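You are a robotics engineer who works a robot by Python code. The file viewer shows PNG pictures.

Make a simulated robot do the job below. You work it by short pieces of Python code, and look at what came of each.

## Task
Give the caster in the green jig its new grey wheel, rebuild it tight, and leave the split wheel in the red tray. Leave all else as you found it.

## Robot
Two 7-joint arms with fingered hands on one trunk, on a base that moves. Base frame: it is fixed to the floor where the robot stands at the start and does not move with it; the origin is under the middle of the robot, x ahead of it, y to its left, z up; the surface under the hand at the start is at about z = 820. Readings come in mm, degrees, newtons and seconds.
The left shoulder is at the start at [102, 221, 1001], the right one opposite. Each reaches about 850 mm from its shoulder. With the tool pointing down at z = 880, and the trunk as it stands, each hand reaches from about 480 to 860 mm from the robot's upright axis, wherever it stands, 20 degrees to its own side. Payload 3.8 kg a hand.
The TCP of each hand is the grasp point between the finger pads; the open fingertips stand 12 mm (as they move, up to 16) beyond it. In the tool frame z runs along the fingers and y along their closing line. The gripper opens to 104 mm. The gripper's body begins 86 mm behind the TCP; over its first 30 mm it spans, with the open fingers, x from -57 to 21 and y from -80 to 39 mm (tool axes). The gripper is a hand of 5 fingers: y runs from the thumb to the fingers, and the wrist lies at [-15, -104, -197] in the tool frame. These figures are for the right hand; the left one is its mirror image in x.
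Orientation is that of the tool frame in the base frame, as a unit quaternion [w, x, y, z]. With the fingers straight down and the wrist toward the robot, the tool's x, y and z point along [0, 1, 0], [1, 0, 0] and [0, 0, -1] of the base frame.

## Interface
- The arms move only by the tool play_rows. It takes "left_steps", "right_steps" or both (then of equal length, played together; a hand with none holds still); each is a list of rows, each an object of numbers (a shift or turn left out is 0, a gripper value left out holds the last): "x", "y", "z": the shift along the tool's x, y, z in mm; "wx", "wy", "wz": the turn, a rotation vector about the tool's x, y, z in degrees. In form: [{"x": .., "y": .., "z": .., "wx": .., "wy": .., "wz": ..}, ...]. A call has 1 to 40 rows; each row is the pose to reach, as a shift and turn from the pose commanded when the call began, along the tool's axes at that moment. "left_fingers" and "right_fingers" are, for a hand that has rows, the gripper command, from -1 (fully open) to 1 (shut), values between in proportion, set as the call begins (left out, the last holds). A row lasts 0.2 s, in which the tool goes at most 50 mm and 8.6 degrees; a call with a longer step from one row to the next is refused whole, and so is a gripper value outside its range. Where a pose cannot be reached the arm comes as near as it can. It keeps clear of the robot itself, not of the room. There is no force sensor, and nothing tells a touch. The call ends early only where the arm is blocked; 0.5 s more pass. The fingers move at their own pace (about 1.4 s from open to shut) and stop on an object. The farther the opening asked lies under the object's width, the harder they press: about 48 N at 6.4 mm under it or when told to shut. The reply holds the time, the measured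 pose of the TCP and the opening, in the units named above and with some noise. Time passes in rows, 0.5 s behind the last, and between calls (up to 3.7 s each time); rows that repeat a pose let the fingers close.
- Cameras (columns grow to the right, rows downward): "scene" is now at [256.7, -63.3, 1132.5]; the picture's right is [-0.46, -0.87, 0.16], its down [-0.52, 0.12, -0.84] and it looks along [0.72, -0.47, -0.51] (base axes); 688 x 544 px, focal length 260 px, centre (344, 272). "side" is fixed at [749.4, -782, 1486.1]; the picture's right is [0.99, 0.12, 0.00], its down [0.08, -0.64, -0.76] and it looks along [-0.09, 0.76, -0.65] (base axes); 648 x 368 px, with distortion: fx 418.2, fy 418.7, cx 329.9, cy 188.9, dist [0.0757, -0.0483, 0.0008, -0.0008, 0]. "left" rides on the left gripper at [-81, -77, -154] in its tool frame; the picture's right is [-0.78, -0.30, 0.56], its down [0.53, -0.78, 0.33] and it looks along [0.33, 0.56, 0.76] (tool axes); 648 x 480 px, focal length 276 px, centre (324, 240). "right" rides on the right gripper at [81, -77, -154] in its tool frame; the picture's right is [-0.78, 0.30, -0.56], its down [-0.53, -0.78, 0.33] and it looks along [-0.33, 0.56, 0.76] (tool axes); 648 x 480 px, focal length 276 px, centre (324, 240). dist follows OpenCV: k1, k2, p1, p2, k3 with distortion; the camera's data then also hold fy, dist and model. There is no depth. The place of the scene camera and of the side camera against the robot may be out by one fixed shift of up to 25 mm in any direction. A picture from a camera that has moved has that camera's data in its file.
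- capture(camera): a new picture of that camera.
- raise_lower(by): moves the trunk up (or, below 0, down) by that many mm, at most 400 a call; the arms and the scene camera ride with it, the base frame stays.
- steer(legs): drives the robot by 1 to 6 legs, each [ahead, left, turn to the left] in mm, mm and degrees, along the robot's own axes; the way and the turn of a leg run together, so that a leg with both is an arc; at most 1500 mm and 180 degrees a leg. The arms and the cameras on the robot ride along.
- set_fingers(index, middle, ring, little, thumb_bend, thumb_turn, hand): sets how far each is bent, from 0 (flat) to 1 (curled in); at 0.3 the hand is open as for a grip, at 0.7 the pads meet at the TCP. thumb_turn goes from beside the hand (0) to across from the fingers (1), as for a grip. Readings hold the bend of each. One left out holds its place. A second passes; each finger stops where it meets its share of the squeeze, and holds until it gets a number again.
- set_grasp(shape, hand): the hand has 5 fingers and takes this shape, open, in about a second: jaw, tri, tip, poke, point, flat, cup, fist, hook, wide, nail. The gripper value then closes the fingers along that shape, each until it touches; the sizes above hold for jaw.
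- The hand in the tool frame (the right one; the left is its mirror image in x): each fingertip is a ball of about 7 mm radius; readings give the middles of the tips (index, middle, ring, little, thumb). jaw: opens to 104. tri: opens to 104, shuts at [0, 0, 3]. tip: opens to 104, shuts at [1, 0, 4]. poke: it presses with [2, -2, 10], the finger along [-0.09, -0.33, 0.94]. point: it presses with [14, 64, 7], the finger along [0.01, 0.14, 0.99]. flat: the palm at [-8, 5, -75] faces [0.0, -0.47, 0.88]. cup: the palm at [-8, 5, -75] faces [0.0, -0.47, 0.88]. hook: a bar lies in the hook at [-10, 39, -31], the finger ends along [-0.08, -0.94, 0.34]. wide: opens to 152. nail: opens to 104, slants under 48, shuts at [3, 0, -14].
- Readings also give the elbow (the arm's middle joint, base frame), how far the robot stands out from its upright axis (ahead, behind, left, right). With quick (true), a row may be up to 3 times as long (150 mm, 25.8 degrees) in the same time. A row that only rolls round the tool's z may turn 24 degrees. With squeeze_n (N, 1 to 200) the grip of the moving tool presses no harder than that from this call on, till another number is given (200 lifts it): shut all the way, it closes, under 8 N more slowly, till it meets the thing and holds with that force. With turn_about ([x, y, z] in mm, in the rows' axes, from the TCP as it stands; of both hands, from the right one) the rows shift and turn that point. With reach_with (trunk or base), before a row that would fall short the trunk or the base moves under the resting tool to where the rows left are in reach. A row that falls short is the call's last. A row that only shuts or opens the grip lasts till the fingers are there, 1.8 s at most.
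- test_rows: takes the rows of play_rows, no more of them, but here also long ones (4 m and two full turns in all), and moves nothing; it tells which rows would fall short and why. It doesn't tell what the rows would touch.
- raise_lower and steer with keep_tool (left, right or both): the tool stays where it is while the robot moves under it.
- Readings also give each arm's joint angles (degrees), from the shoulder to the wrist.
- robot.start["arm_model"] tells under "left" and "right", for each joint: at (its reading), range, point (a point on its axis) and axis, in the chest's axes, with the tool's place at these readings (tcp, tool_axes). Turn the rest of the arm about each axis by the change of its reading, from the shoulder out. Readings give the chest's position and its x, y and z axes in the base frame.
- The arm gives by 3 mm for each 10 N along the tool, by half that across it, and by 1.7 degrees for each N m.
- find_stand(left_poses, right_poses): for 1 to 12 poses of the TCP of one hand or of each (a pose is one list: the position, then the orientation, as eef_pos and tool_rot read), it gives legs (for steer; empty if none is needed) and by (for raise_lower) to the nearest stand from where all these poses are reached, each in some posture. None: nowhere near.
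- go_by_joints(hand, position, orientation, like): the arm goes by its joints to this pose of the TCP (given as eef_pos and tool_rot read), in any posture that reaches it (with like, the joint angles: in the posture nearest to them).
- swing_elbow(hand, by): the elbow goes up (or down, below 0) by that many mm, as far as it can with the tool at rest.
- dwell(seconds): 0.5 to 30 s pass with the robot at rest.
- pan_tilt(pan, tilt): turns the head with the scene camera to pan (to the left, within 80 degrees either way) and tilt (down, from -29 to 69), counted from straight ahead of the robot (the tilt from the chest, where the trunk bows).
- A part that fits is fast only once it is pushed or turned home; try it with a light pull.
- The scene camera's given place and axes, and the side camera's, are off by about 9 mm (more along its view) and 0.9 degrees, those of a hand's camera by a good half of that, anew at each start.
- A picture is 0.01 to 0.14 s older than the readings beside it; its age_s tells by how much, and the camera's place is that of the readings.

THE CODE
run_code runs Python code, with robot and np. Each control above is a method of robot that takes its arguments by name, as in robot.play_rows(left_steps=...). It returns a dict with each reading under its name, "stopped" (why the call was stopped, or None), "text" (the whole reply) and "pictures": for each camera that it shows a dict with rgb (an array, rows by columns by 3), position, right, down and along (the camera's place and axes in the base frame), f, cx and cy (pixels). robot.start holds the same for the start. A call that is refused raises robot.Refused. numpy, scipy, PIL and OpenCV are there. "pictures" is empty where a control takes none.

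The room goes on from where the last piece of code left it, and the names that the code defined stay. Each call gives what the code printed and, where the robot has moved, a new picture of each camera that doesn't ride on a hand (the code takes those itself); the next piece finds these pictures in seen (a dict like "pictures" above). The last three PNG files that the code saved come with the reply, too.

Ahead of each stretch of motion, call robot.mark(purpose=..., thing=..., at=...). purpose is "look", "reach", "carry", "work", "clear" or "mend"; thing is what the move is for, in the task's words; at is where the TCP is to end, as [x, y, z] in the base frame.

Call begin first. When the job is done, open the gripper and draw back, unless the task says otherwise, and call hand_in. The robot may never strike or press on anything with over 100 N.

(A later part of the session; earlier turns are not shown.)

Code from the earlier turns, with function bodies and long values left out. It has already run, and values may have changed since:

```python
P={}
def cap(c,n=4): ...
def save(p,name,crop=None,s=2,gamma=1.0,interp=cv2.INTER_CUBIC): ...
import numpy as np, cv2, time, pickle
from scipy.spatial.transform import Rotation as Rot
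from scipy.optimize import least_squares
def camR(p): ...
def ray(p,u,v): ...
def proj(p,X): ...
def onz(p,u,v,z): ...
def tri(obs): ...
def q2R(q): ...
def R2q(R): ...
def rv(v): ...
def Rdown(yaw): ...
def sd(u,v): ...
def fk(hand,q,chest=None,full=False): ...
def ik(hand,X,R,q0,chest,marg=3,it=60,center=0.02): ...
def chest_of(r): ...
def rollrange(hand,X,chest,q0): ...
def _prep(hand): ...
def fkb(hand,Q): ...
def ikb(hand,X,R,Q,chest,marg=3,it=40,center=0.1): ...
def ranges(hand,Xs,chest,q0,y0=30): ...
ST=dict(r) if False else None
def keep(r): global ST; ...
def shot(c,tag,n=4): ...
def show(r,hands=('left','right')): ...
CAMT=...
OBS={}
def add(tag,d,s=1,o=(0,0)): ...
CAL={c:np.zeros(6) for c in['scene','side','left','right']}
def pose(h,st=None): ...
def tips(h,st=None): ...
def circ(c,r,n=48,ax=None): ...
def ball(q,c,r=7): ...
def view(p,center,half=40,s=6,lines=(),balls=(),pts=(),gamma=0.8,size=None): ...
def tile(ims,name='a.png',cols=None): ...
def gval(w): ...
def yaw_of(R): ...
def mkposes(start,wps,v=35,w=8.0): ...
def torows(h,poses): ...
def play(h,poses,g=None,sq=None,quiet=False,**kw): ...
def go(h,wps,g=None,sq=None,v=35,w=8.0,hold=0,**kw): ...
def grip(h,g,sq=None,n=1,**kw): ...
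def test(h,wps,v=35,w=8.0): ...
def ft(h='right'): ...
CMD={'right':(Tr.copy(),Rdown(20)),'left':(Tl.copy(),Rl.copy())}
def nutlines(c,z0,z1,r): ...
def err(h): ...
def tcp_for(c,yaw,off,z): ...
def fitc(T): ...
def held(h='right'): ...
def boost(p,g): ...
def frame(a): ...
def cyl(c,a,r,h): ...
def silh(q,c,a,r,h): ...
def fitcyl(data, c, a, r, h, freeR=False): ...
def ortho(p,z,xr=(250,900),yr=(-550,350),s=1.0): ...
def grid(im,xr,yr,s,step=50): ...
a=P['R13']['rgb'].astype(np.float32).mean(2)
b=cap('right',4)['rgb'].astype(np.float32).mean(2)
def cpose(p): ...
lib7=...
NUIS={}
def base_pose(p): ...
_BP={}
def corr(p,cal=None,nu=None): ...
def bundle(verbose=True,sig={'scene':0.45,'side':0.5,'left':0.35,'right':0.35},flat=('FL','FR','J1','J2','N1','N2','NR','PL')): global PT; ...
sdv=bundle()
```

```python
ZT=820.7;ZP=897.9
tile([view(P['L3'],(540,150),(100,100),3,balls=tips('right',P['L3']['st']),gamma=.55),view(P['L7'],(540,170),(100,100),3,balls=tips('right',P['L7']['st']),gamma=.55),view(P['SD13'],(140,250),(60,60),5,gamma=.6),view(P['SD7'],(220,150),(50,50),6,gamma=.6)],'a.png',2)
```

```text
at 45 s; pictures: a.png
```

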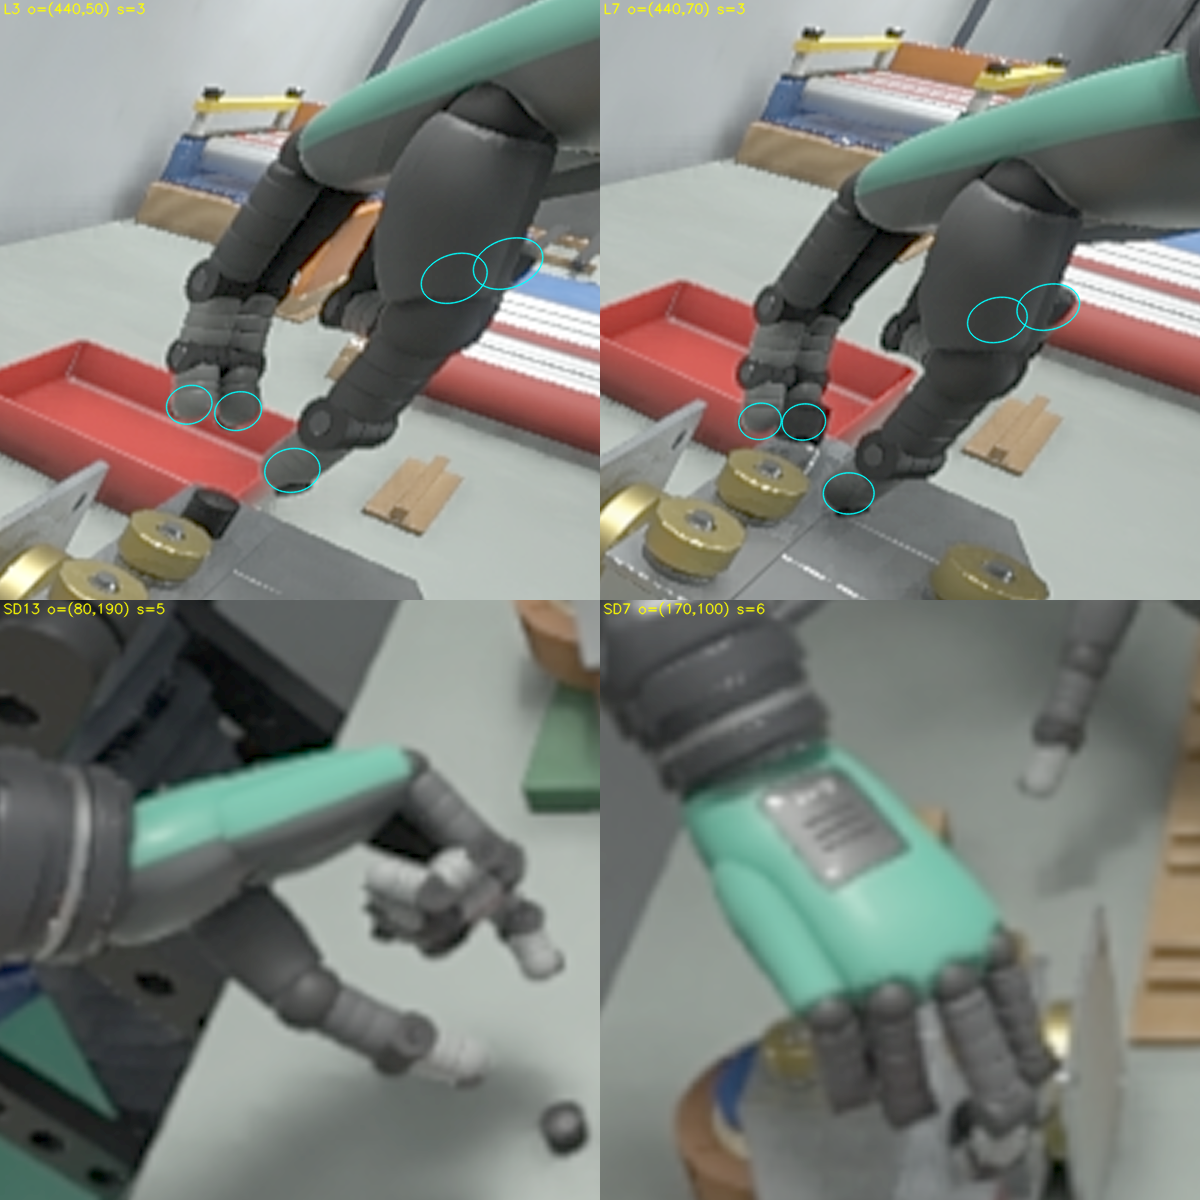

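```python
C=PT['C'];ZN=911.5
robot.mark(purpose='reach',thing='the axle nut of the caster',at=[C[0],C[1],ZN])
r=keep(robot.set_grasp(shape='tri',hand='right'))
X,R=CMD['right']
Rm=Rot.from_rotvec(Rot.from_matrix(Rdown(-45)@R.T).as_rotvec()*0.45).as_matrix()@R
wps=[([400,-250,965],Rm),([C[0],C[1],945],-45),([C[0],C[1],932],-45,7)]
go('right',wps,g=gval(38),sq=25);ft()
print(ST['text'].split('right joints allow')[1][:60] if 'right joints allow' in ST['text'] else '')
shot('right','R14',6);shot('left','L14',6)
def nutL(c,dz=0): return [circ([c[0],c[1],z+dz],12.4) for z in(902.5,913)]+[circ([c[0],c[1],915.2],3)]
tr=tips('right')[[0,1,4]]
tile([view(P['R14'],C,50,6,gamma=.7,lines=nutL(C),balls=tr),view(P['L14'],C+[0,0,5],37.5,8,gamma=.6,lines=nutL(C),balls=tr)],'a.png',2)
try:
    print(robot.test_rows(right_steps=[{'z':20}]+[{'z':20-0.2*k,'wz':-24*k} for k in range(1,12)])['text'])
except Exception as e: print(e)
```

```text
right t 51.2 pos [372.5 -93.8 930.3] yaw -45.0 err [-0.46  0.67 -1.7 ] [0.   0.   0.03] w 37.2 
right tips [[8.1, 25.6, 4.3], [-8.1, 25.6, 4.5], [-24.6, -7.0, -55.4], [-36.5, -7.9, -62.2], [-0.1, -27.5, 3.1]] bend [0.55, 0.56, 0.95, 0.96, 0.55, 1.0] q [1.5, -1.5, -34.6, 120.3, -40.1, -108.0, 62.1]
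 a turn about the tool's z of: [10.0, -290.0]
trunk travel l
every row is in reach
right fingertips at the last pose, as now bent (base frame): [[358.0, -117.0, 910.0], [348.0, -105.0, 910.0], [363.0, -71.0, 969.0], [356.0, -61.0, 976.0], [394.0, -77.0, 911.0]]
at 51 s; pictures: scene, side, a.png
```

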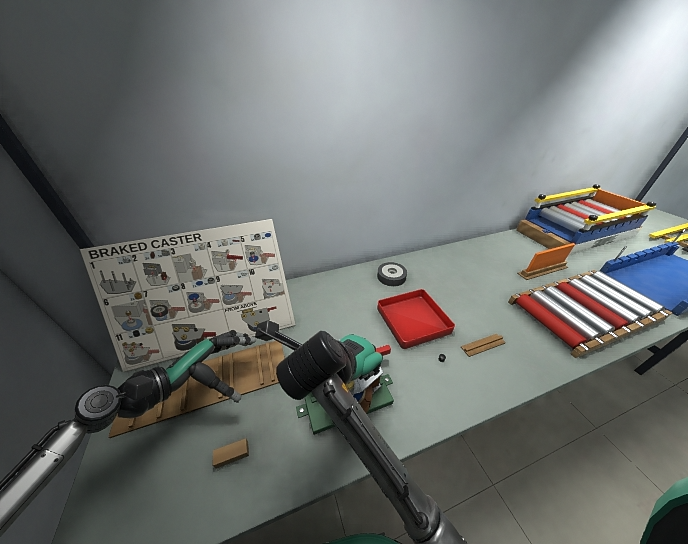

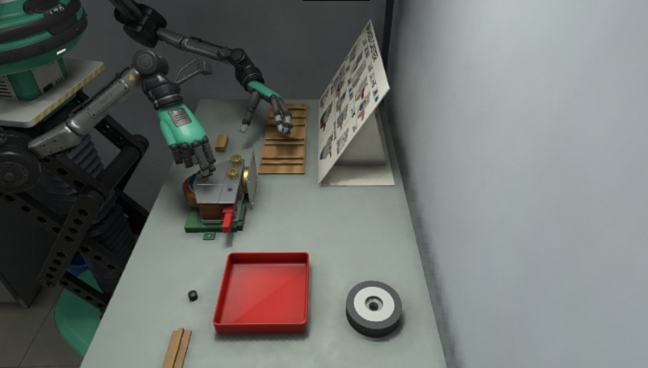

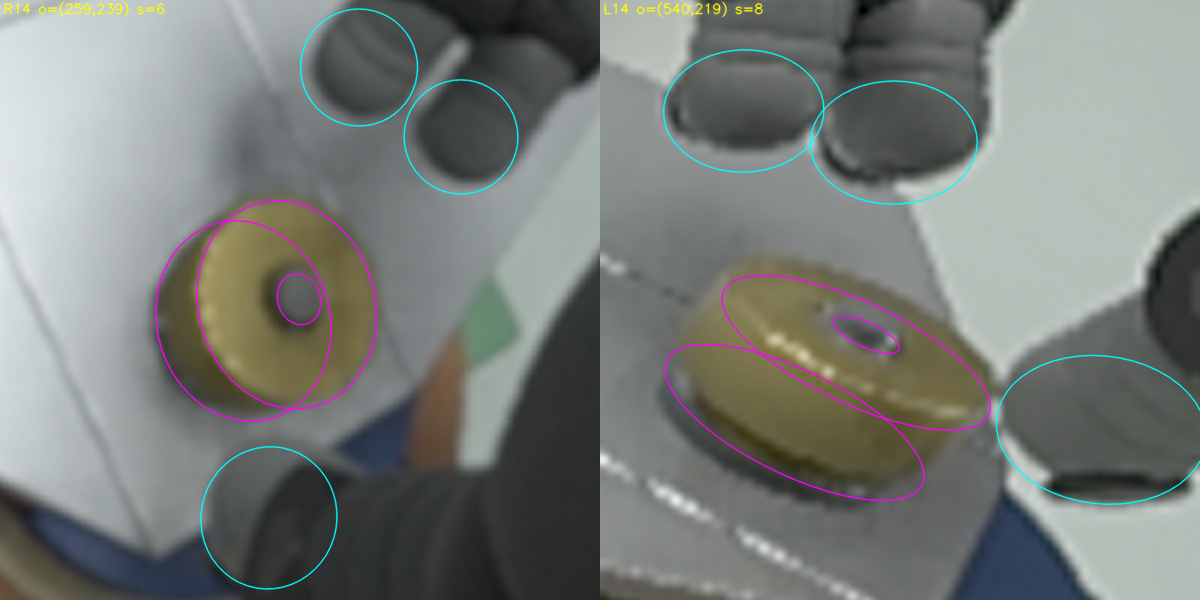

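```python
ZN=912.3
go('right',[([C[0],C[1],ZN+5],-45,8),([C[0],C[1],ZN],-45,2.5)])
grip('right',1,sq=25);ft();held()
shot('right','R15',6);shot('left','L15',6)
robot.mark(purpose='work',thing='the axle nut of the caster',at=[C[0],C[1],ZN])
go('right',[([C[0],C[1],ZN+0.3],0)],w=9);ft();held()
shot('right','R16',6);shot('left','L16',6)
tile([view(P['R15'],(324,283),37.5,8,gamma=.6),view(P['R16'],(324,283),37.5,8,gamma=.6),view(P['L15'],C,37.5,8,gamma=.6),view(P['L16'],C,37.5,8,gamma=.6)],'a.png',2)
```

```text
right t 52.2 pos [372.8 -94.7 912.8] yaw -45.0 err [-0.16 -0.23  0.5 ] [-0.15  0.06  0.03] w 37.2 
right t 53.9 pos [373.3 -94.5 912.1] yaw -45.0 err [ 0.34 -0.03 -0.2 ] [0.   0.   0.03] w 15.6 
right tips [[7.5, 13.4, 4.2], [-8.2, 14.3, 2.9], [-23.3, -6.9, -60.8], [-35.8, -8.2, -67.8], [0.7, -17.2, 3.7]] bend [0.64, 0.65, 0.99, 1.0, 0.62, 1.0] q [-0.1, -1.0, -34.3, 118.2, -39.7, -104.9, 64.2]
circle [371.95 -94.83] r 16.58 in tool [-1.19 -0.73] z [907.9 909.2 908.4]
right t 55.4 pos [372.2 -95.2 912.1] yaw -0.1 err [-0.76 -0.73 -0.5 ] [-0.16  0.   -0.08] w 14.3 
right tips [[7.5, 13.4, 4.2], [-10.2, 12.3, 3.0], [-24.7, -4.1, -66.2], [-36.0, -6.0, -71.1], [5.1, -15.4, 2.9]] bend [0.64, 0.67, 1.0, 1.0, 0.63, 0.99] q [-0.9, 20.6, -31.9, 129.3, -6.3, -85.9, 37.3]
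circle [371.77 -95.73] r 15.99 in tool [-0.52 -0.43] z [907.88 909.13 909.19]
at 55 s; pictures: scene, side, a.png
```

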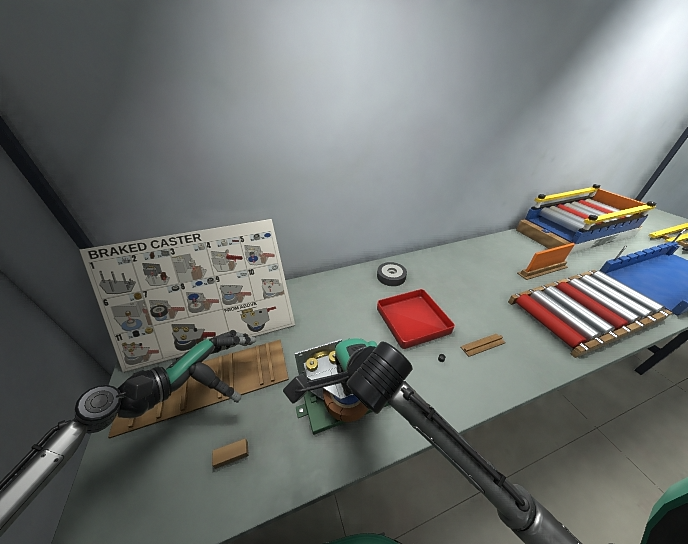

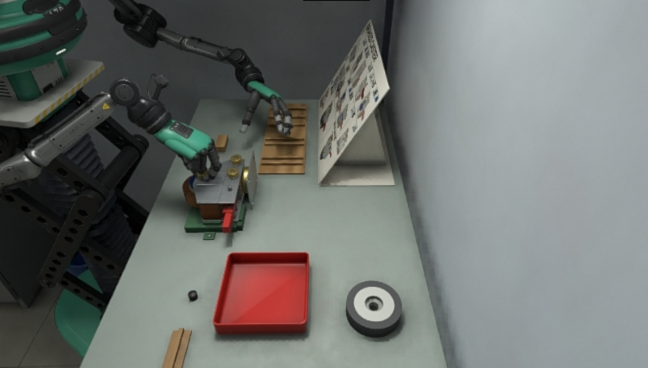

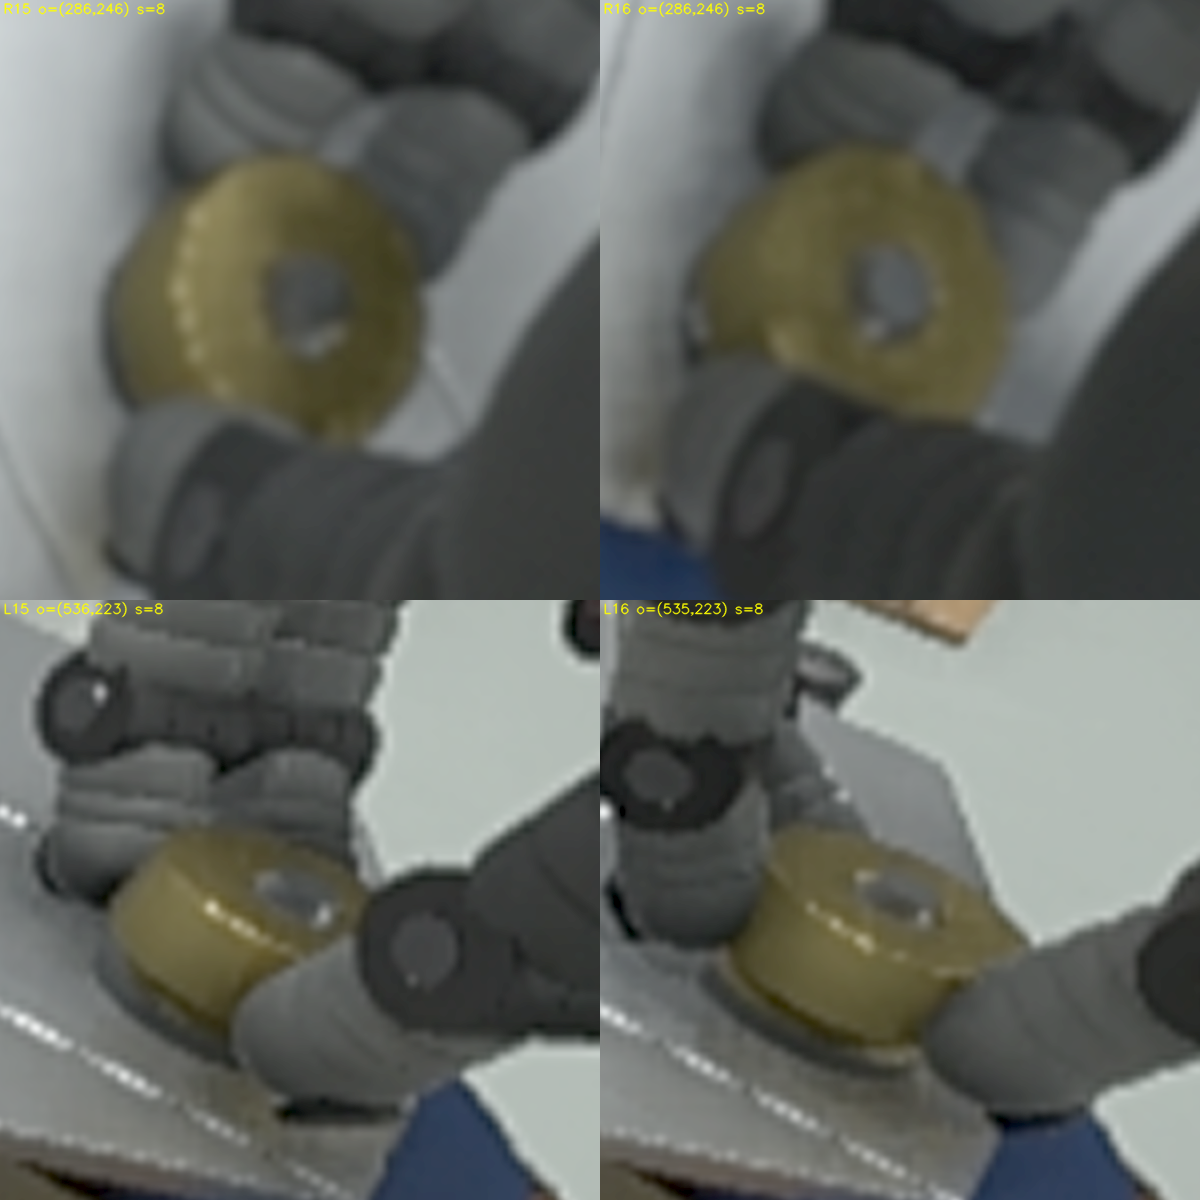

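```python
def roll(c,y0,y1,z0,z1,step=20,off=(0,0),ease=True):
    n=int(np.ceil(abs(y1-y0)/step))+(1 if ease else 0)
    wts=np.ones(n)
    if ease and n>2: wts[0]=wts[-1]=0.5
    s=np.cumsum(wts)/wts.sum()
    return [(tcp_for(c,y0+(y1-y0)*t,off,z0+(z1-z0)*t),Rdown(y0+(y1-y0)*t)) for t in s]
Cc=np.array([372.5,-94.7])
play('right',roll(Cc,0,100,ZN+0.3,ZN+0.8,15));ft();held()
shot('right','R17',6);shot('left','L17',6)
play('right',roll(Cc,100,205,ZN+0.8,ZN+1.3,15));ft();held()
shot('right','R18',6);shot('left','L18',6)
tile([view(P['R17'],(324,283),37.5,8,gamma=.6),view(P['R18'],(324,283),37.5,8,gamma=.6),view(P['L17'],C,37.5,8,gamma=.6),view(P['L18'],C,37.5,8,gamma=.6)],'a.png',2)
```

```text
right t 57.5 pos [371.5 -95.2 914.3] yaw 100.1 err [-1.  -0.5  1.2] [ 0.14 -0.33  0.1 ] w 13.6 
right tips [[9.3, 11.8, 4.5], [-8.5, 14.6, 3.0], [-24.7, -4.1, -66.2], [-36.0, -6.0, -71.1], [-3.1, -15.6, 2.6]] bend [0.66, 0.65, 1.0, 1.0, 0.62, 1.0] q [26.2, 38.2, -37.1, 106.1, 77.2, -81.6, -59.8]
circle [373.09 -94.67] r 15.91 in tool [-1.64  0.24] z [909.76 911.37 911.7 ]
right t 59.6 pos [372.2 -95.4 913.2] yaw -155.0 err [-0.3 -0.7 -0.4] [ 0.04 -0.16  0.  ] w 14.4 
right tips [[8.1, 13.5, 4.2], [-9.5, 13.2, 2.4], [-24.7, -4.1, -66.2], [-36.0, -6.0, -71.1], [0.4, -17.2, 2.5]] bend [0.65, 0.66, 1.0, 1.0, 0.62, 1.0] q [73.4, 22.3, -93.3, 82.0, 96.4, -107.5, -142.0]
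circle [372.62 -94.69] r 16.55 in tool [-0.46 -0.67] z [908.97 910.76 910.75]
at 60 s; pictures: scene, side, a.png
```

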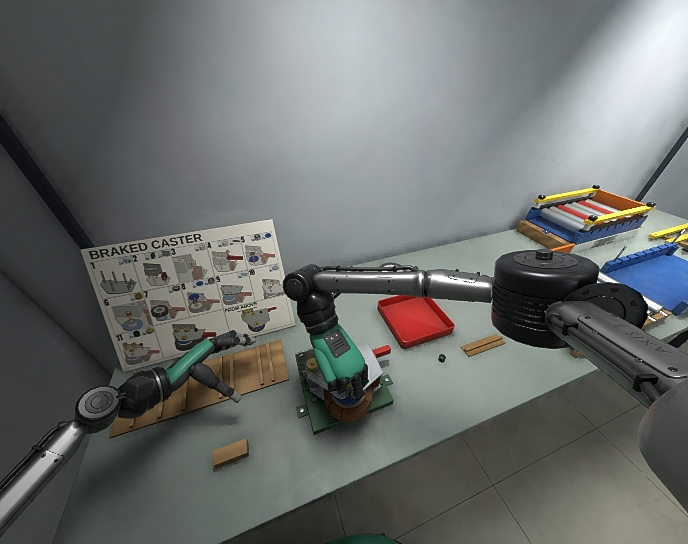

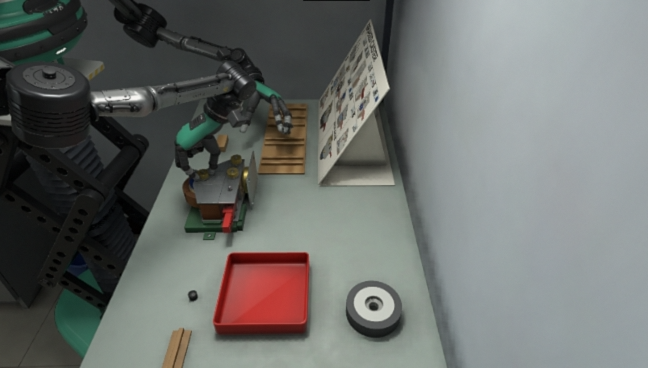

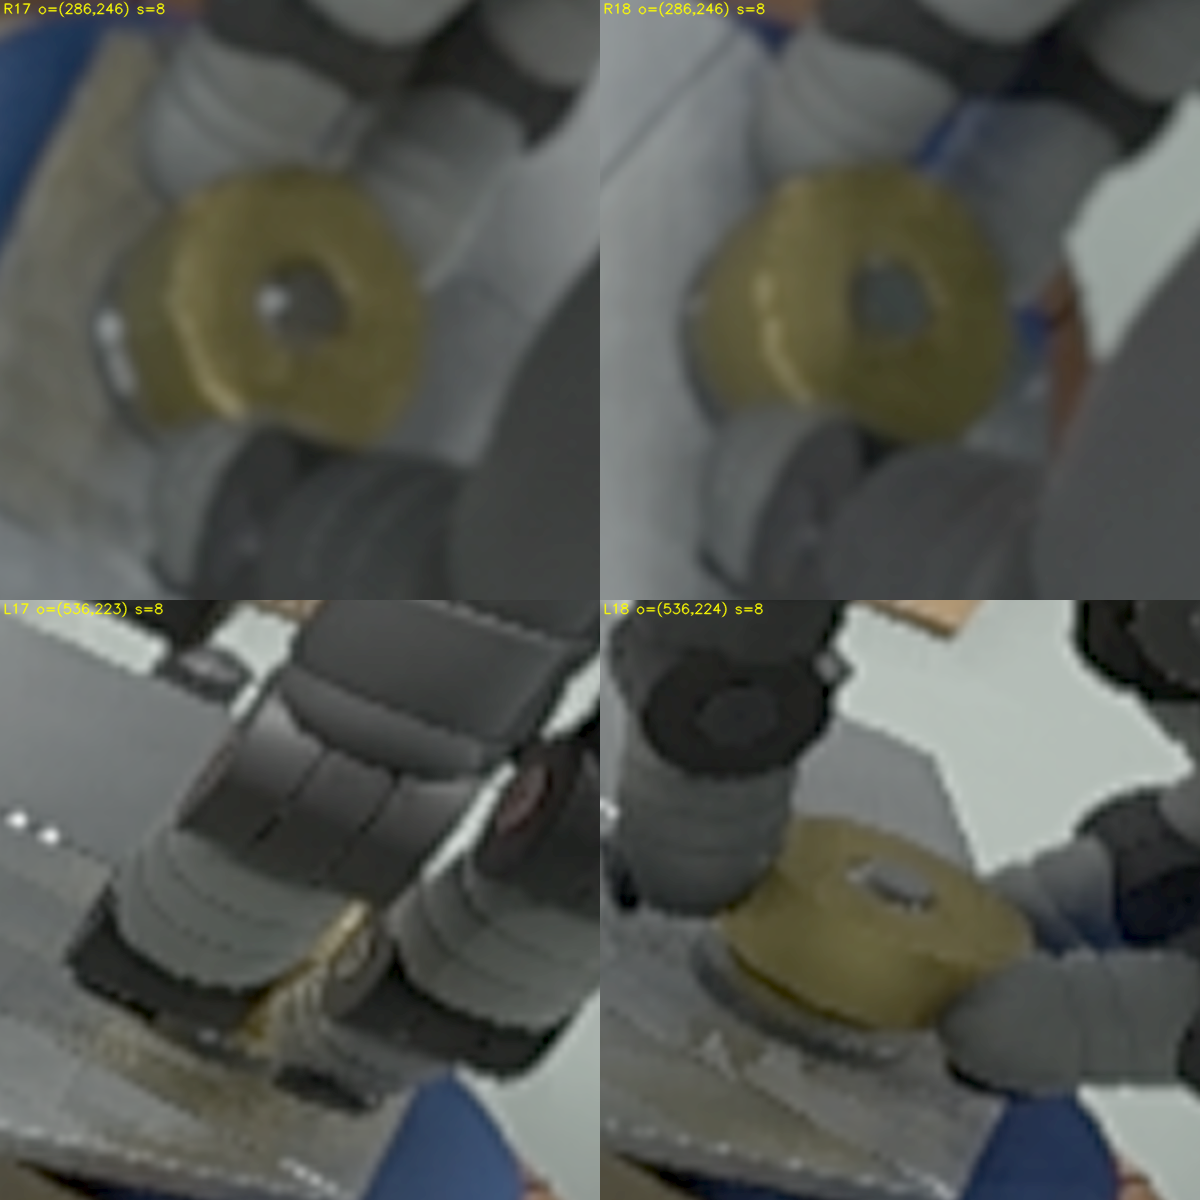

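```python
Cc=np.array([372.5,-94.7])
play('right',[CMD['right']]+roll(Cc,205,-48,ZN+1.3,ZN+1.0,22),g=gval(36));ft()
shot('right','R19',8);shot('left','L19',8)
def nutL(c,dz=0): return [circ([c[0],c[1],z+dz],12.4) for z in(904,914.5)]
tile([view(P['L14'],(575,260),30,10,gamma=.6),view(P['L19'],(575,260),30,10,gamma=.6),view(P['R14'],C,37.5,8,gamma=.6,lines=nutL(Cc)),view(P['R19'],C,37.5,8,gamma=.6,lines=nutL(Cc))],'a.png',2)
```

```text
right t 63.8 pos [373.5 -94.2 911.8] yaw -48.2 err [ 1.   0.5 -1.5] [ 0.04 -0.11 -0.16] w 37.2 
right tips [[8.7, 25.3, 3.8], [-8.9, 24.6, 3.7], [-25.5, -7.5, -54.8], [-36.2, -7.2, -61.9], [0.3, -25.2, 3.4]] bend [0.56, 0.56, 0.95, 0.96, 0.56, 1.0] q [52.9, 31.6, -83.2, 117.1, 24.3, -115.0, 123.8]
at 64 s; pictures: scene, side, a.png
```

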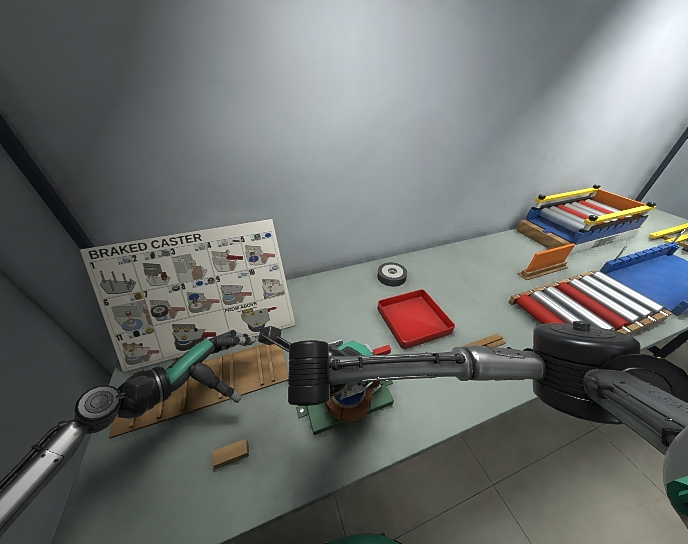

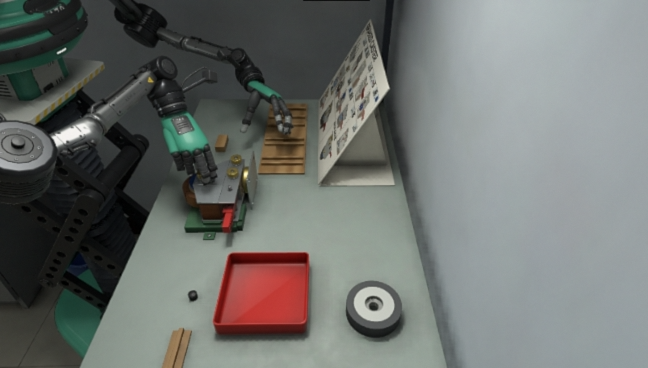

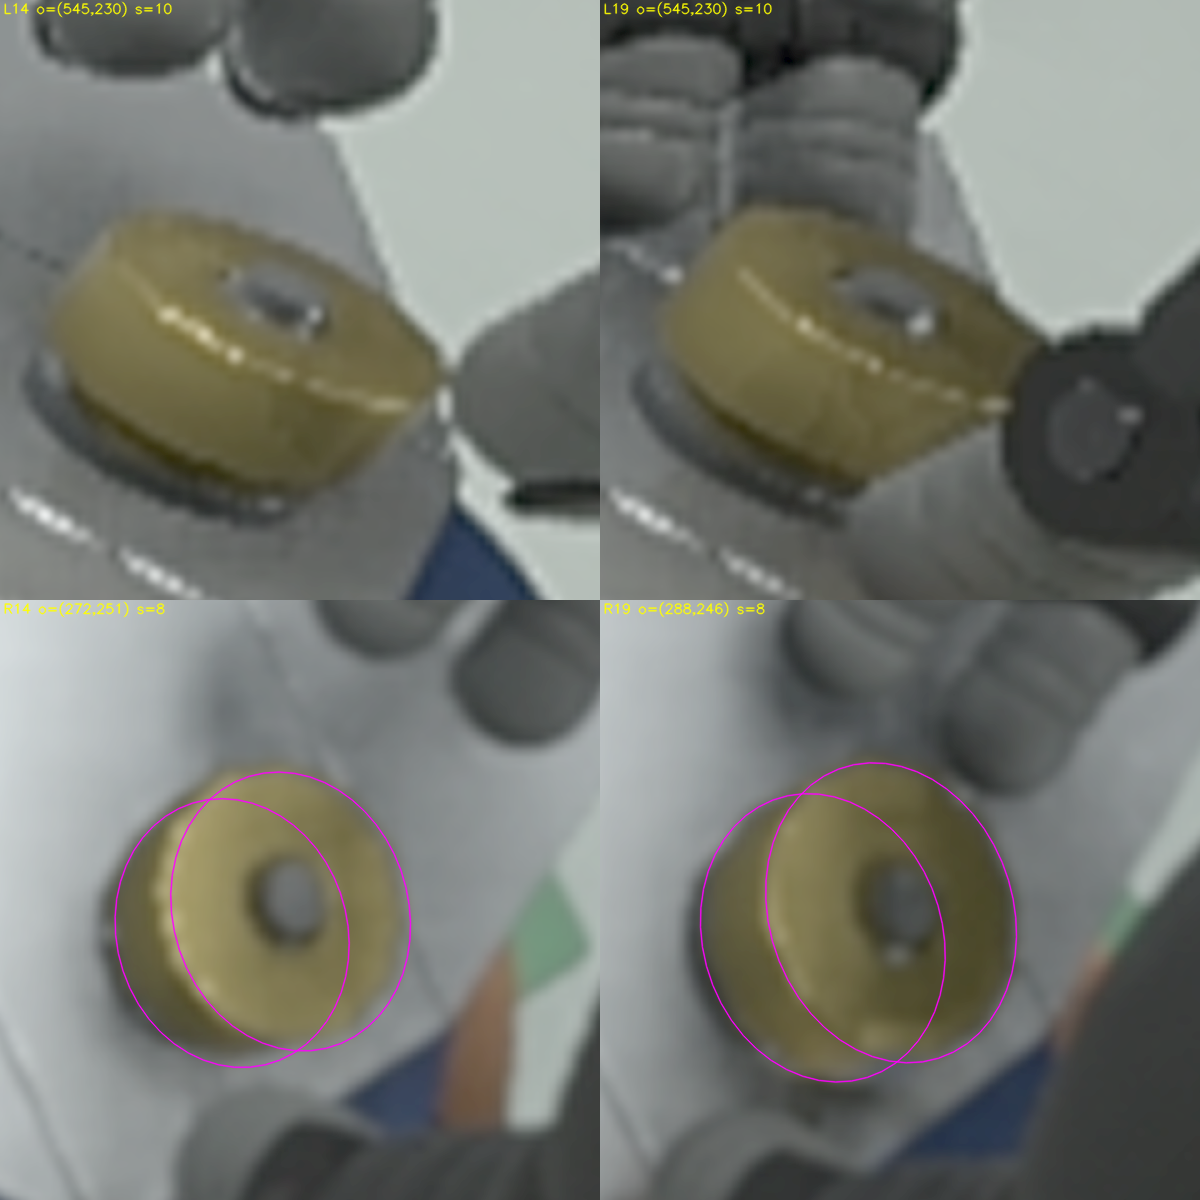

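```python
def yellow(p):
    a=p['rgb'].astype(np.float32);return (a[...,0]*0.5+a[...,1]*0.5-a[...,2])/(a.mean(2)+12)
def nutspan(p,c,thr=0.33):
    # heights of the far top rim and near bottom rim of a nut on the axis c, from a side picture
    q=corr(p);Y=yellow(p);d=np.array([c[0]-q['position'][0],c[1]-q['position'][1],0]);d/=np.linalg.norm(d);s=np.array([-d[1],d[0],0]);out=[]
    zs=np.arange(890,945,0.1)
    for sg in(1,-1):
        vals=[]
        for lat in(-3,-1.5,0,1.5,3):
            b=np.array([c[0],c[1],0])+s*lat+sg*d*np.sqrt(12.2**2-lat**2);uv=(proj(q,b+zs[:,None]*[0,0,1.])-.5).astype(np.float32)
            y=cv2.remap(Y,uv[None,:,0],uv[None,:,1],cv2.INTER_LINEAR)[0];i=np.where(y>thr)[0]
            if len(i):vals.append(zs[i[-1]] if sg==1 else zs[i[0]])
        out.append(float(np.median(vals)) if vals else np.nan)
    return np.round(out,1)
for t in['L14','L15','L16','L18','L19']:print(t,nutspan(P[t],Cc))
z=ZN+1.0
play('right',[CMD['right']]+roll(Cc,-48,207,z,z+0.9+2.5,20),g=1,sq=18);ft();held()
shot('right','R20',4);shot('left','L20',4);print(nutspan(P['L20'],Cc))
tile([view(P['L18'],(575,255),30,10,gamma=.6),view(P['L20'],(575,255),30,10,gamma=.6)],'a.png',2)
```

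```text
L14 [907.1 903.3]
L15 [907.1 903.3]
L16 [906.8 902.8]
L18 [915.1 904.5]
L19 [914.8 904.3]
right t 68.0 pos [373.8 -95.  914.1] yaw -153.2 err [ 1.3 -0.3 -2.6] [ 0.14 -0.22 -0.18] w 16.0 
right tips [[8.5, 13.1, 3.4], [-10.1, 15.2, 4.5], [-25.4, -3.6, -66.0], [-36.5, -6.2, -71.0], [0.9, -16.4, 3.7]] bend [0.65, 0.64, 1.0, 1.0, 0.64, 1.0] q [85.5, 20.4, -109.0, 83.0, 107.9, -98.2, -145.1]
circle [372.59 -92.95] r 16.89 in tool [-2.38  0.17] z [910.64 909.54 910.47]
[916.1 905.7]
at 68 s; pictures: scene, side, a.png
```

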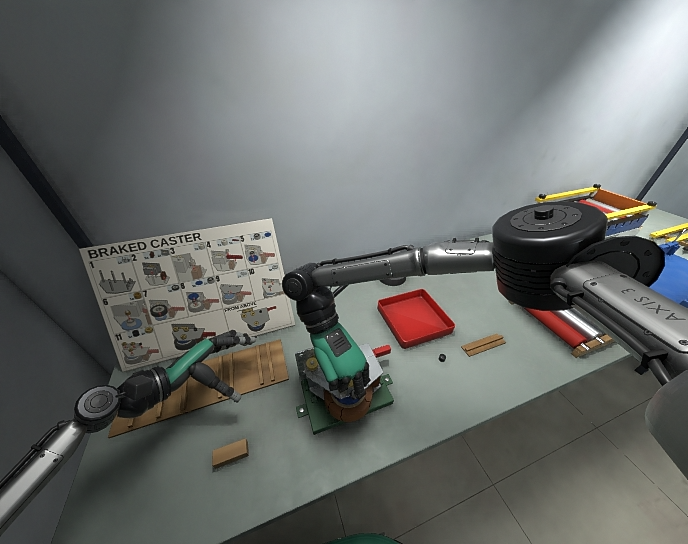

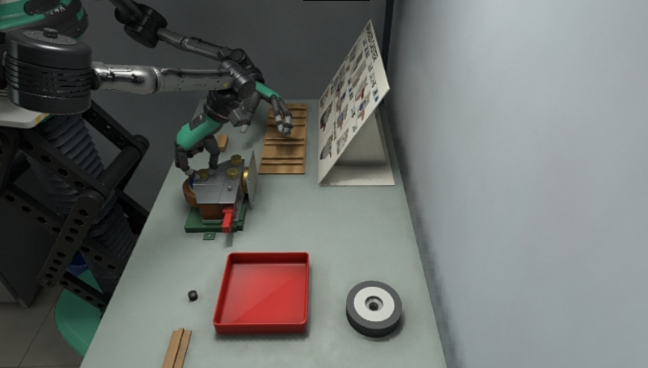

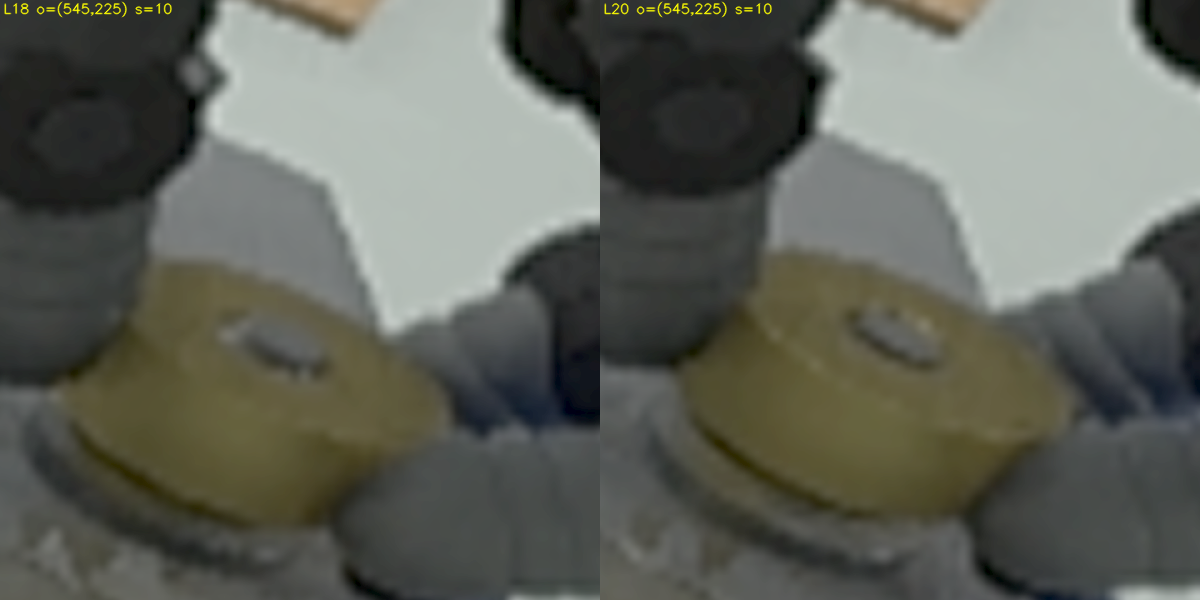

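```python
NB0=903.3
def back(c,y0,y1,z1,w=36):
    play('right',[CMD['right']]+roll(c,y0,y1,CMD['right'][0][2],z1,22),g=gval(w),quiet=True)
def unscrew(c,rise,nmax,ya=-42,yb=208,bias=2.5,dz=1.1,sq=18,tag='u',nb0=NB0):
    pics=[]
    for k in range(nmax):
        back(c,yb,ya,ZN+rise)
        play('right',[CMD['right']]+roll(c,ya,yb,ZN+rise,ZN+rise+dz+bias,20),g=1,sq=sq,quiet=True)
        pl=shot('left',tag+'L',3);pr=shot('right',tag+'R',2);s=nutspan(pl,c);e=(pose('right')[0]+cpose(pr)[0])/2-CMD['right'][0]
        pics.append(view(pl,[c[0],c[1],912],25,8,gamma=.6))
        print(k,'t',ST['time'],'span',s,'expect',round(nb0+rise+dz,1),'err',e,'w',ST['right_gripper_width'],'q',ST['right_joint angles'])
        rise+=dz
        if e[2]>-1.0 or s[1]>nb0+rise+1.5 or ST['right_gripper_width']<11:
            print('free?');break
    tile(pics,'a.png',min(3,len(pics)));return rise
rise=unscrew(Cc,2.3,3)
```

```text
0 t 76.7 span [917.9 907.6] expect 906.7 err [ 0.39  1.08 -1.89] w 16.4 q [86.3, 19.6, -109.9, 82.7, 108.8, -98.4, -146.3]
1 t 85.3 span [917.9 907. ] expect 907.8 err [ 0.39  1.38 -2.07] w 16.9 q [87.7, 19.1, -111.6, 82.9, 110.0, -97.5, -146.4]
2 t 94.3 span [918.3 907.6] expect 908.9 err [ 0.72  0.45 -1.31] w 17.1 q [87.2, 19.5, -111.1, 83.0, 109.5, -97.5, -146.6]
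at 94 s; pictures: scene, side, a.png
```

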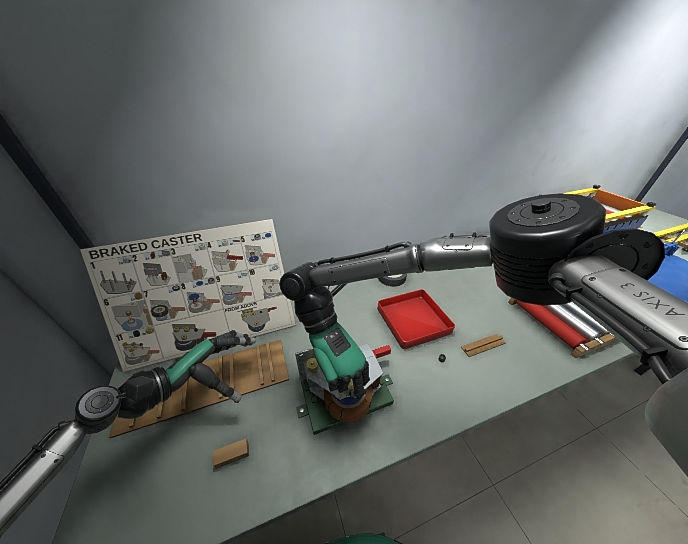

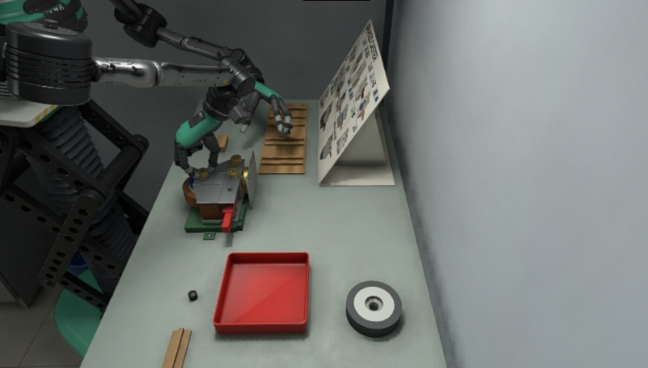

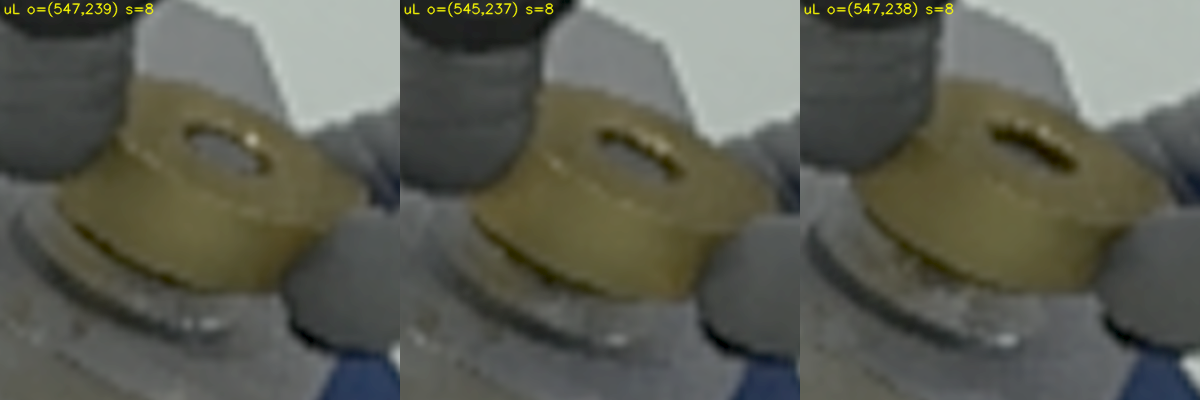

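```python
z=CMD['right'][0][2]
robot.mark(purpose='reach',thing='the axle nut of the caster',at=[Cc[0],Cc[1],945])
play('right',[CMD['right']]+roll(Cc,208,0,z,950,22),g=gval(36))
r=keep(robot.set_grasp(shape='poke',hand='right'));ft()
shot('right','R21',4);shot('left','L21',6)
print(nutspan(P['L21'],Cc))
tile([view(P['L21'],(560,190),(88,110),3.4,gamma=.55,balls=tips('right')),view(P['R21'],(330,290),(88,110),3.4,gamma=.55,balls=tips('right'))],'a.png',2)
```

```text
Traceback (most recent call last):
  File "code49", line 4, in <module>
    play('right',[CMD['right']]+roll(Cc,208,0,z,950,22),g=gval(36))
    ~~~~^^^^^^^^^^^^^^^^^^^^^^^^^^^^^^^^^^^^^^^^^^^^^^^^^^^^^^^^^^^
Refused: row 3 steps farther than a row can; nothing moved
at 94 s; pictures: scene, side
```

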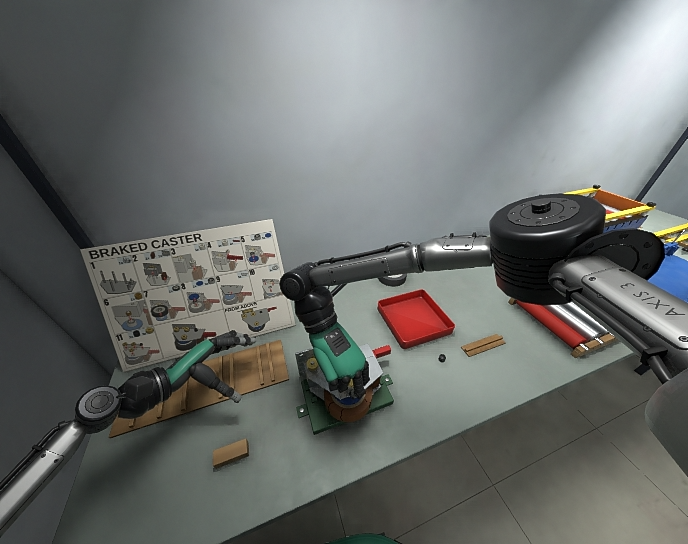

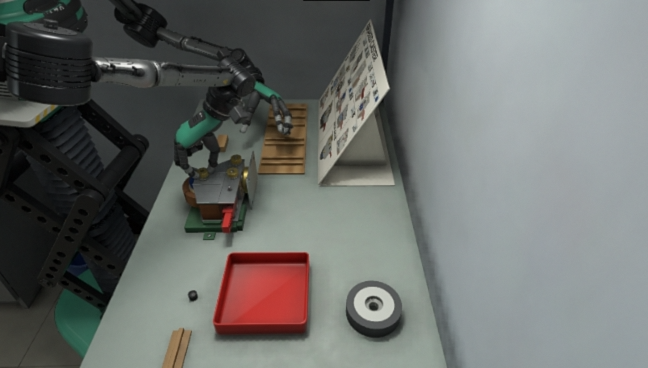

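```python
ps=[CMD['right']]+roll(Cc,208,24,z,z,22);ps+=mkposes(ps[-1],[([Cc[0],Cc[1],948],0)],w=8.1)
play('right',ps,g=gval(36))
r=keep(robot.set_grasp(shape='poke',hand='right'));ft()
shot('right','R21',4);shot('left','L21',6)
print(nutspan(P['L21'],Cc))
tile([view(P['L21'],(560,190),(88,110),3.4,gamma=.55,balls=tips('right')),view(P['R21'],(330,290),(88,110),3.4,gamma=.55,balls=tips('right'))],'a.png',2)
```

```text
right t 98.8 pos [372.1 -93.8 947.4] yaw 0.0 err [-0.4  0.9 -0.6] [ 0.16 -0.16 -0.  ] w 36.3 
right tips [[2.0, 3.0, 4.1], [-8.8, -3.1, -44.5], [-25.3, -7.7, -50.9], [-38.7, -8.1, -57.6], [11.8, -1.4, -36.9]] bend [0.69, 0.92, 0.92, 0.93, 1.0, 0.92] q [65.4, 51.3, -91.6, 133.3, 25.3, -82.2, 87.6]
[918.5 908. ]
at 100 s; pictures: scene, side, a.png
```

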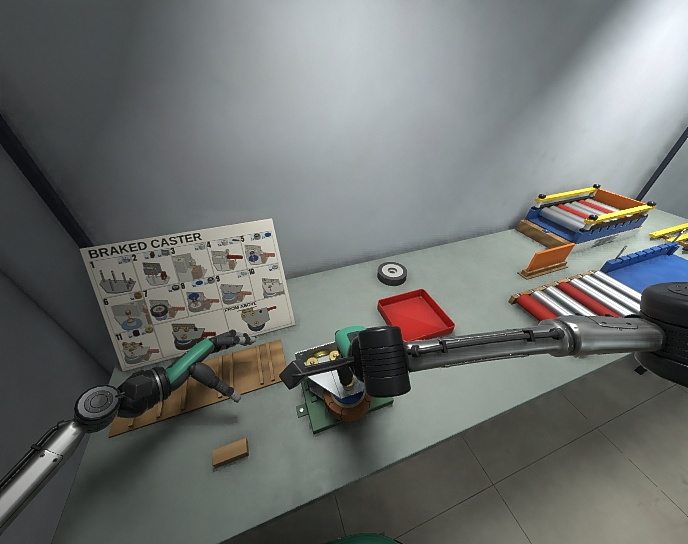

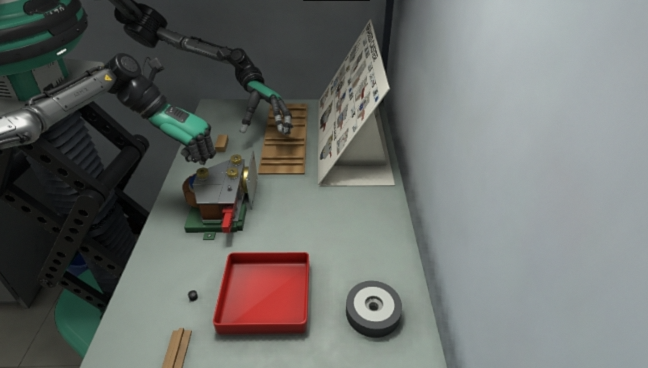

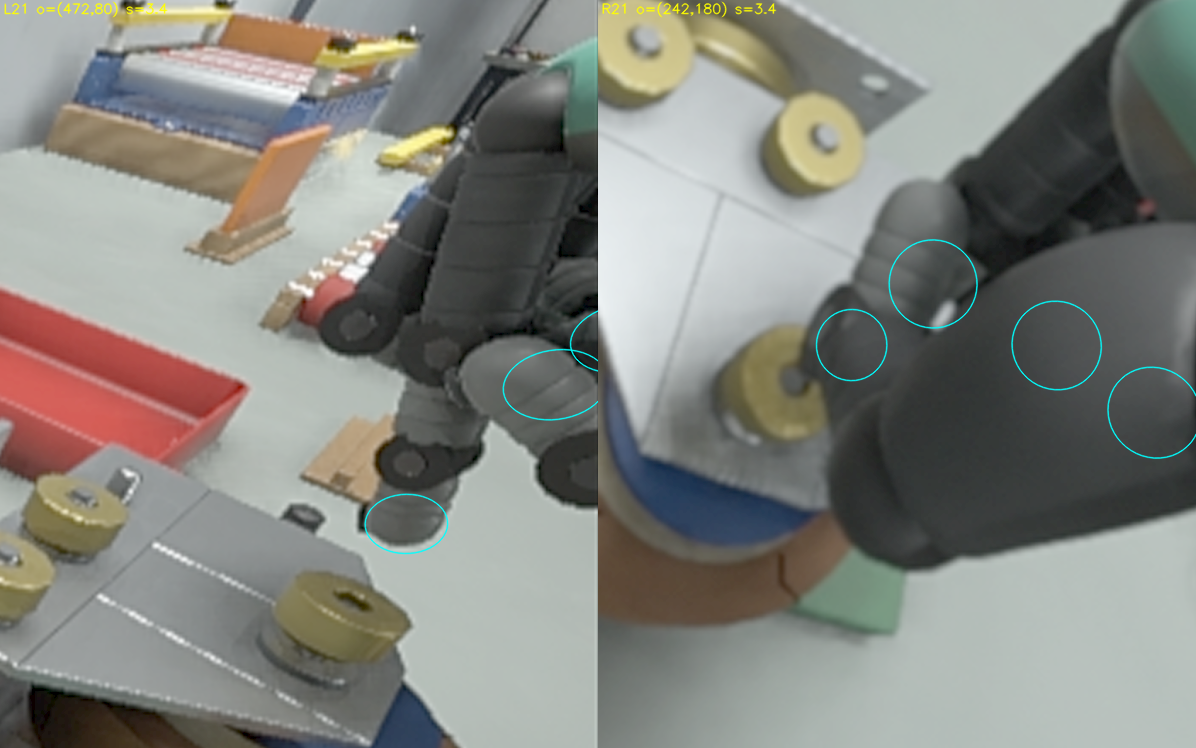

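```python
BALL=np.array([2.0,3.0,4.1])
def Rpoke(yaw): return Rdown(yaw)@rv([-12,0,0])
print(Rpoke(0)@[-0.09,-0.33,0.94])
def orbit(c,R,a0,turns,z0,z1,rad=17.0,rout=23,n=12,first=True,last=True):
    sg=np.sign(turns);N=int(round(abs(turns)*n));ps=[]
    def at(a,r,z): return (np.array([c[0]+r*np.cos(np.radians(a)),c[1]+r*np.sin(np.radians(a)),z])-R@BALL,R)
    if first: ps.append(at(a0+sg*180/n,(rad+rout)/2,z0))
    for k in range(1,N+1): ps.append(at(a0+sg*360/n*k,rad,z0+(z1-z0)*k/N))
    if last: ps.append(at(a0+sg*360/n*(N+0.5),rout,z1))
    return ps,at
Rk=Rpoke(0)
ps,at=orbit(Cc,Rk,90,1.5,914.3,917.0)
robot.mark(purpose='work',thing='the axle nut of the caster',at=ps[-1][0].tolist())
pre=mkposes(CMD['right'],[(at(90,23,932)[0],Rk,14),(at(90,23,914.3)[0],Rk,9)])
play('right',pre+ps);ft()
shot('left','L22',6);print(nutspan(P['L22'],Cc))
tile([view(P['L21'],(575,255),30,10,gamma=.6),view(P['L22'],(575,255),30,10,gamma=.6)],'a.png',2)
```

```text
[-0.13 -0.09 -0.99]
right t 105.7 pos [ 373.4 -118.3  920.4] yaw 0.0 err [-1.27  0.62  0.01] [ 0.16 -0.02  0.02] w 0.0 
right tips [[2.1, 0.0, 2.3], [-9.2, -4.2, -46.8], [-24.9, -6.7, -55.1], [-37.0, -7.2, -60.9], [5.2, -3.0, -41.5]] bend [0.71, 0.93, 0.95, 0.96, 1.0, 1.0] q [61.2, 56.2, -100.7, 134.8, 1.5, -77.9, 95.7]
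[920.7 908.6]
at 106 s; pictures: scene, side, a.png
```

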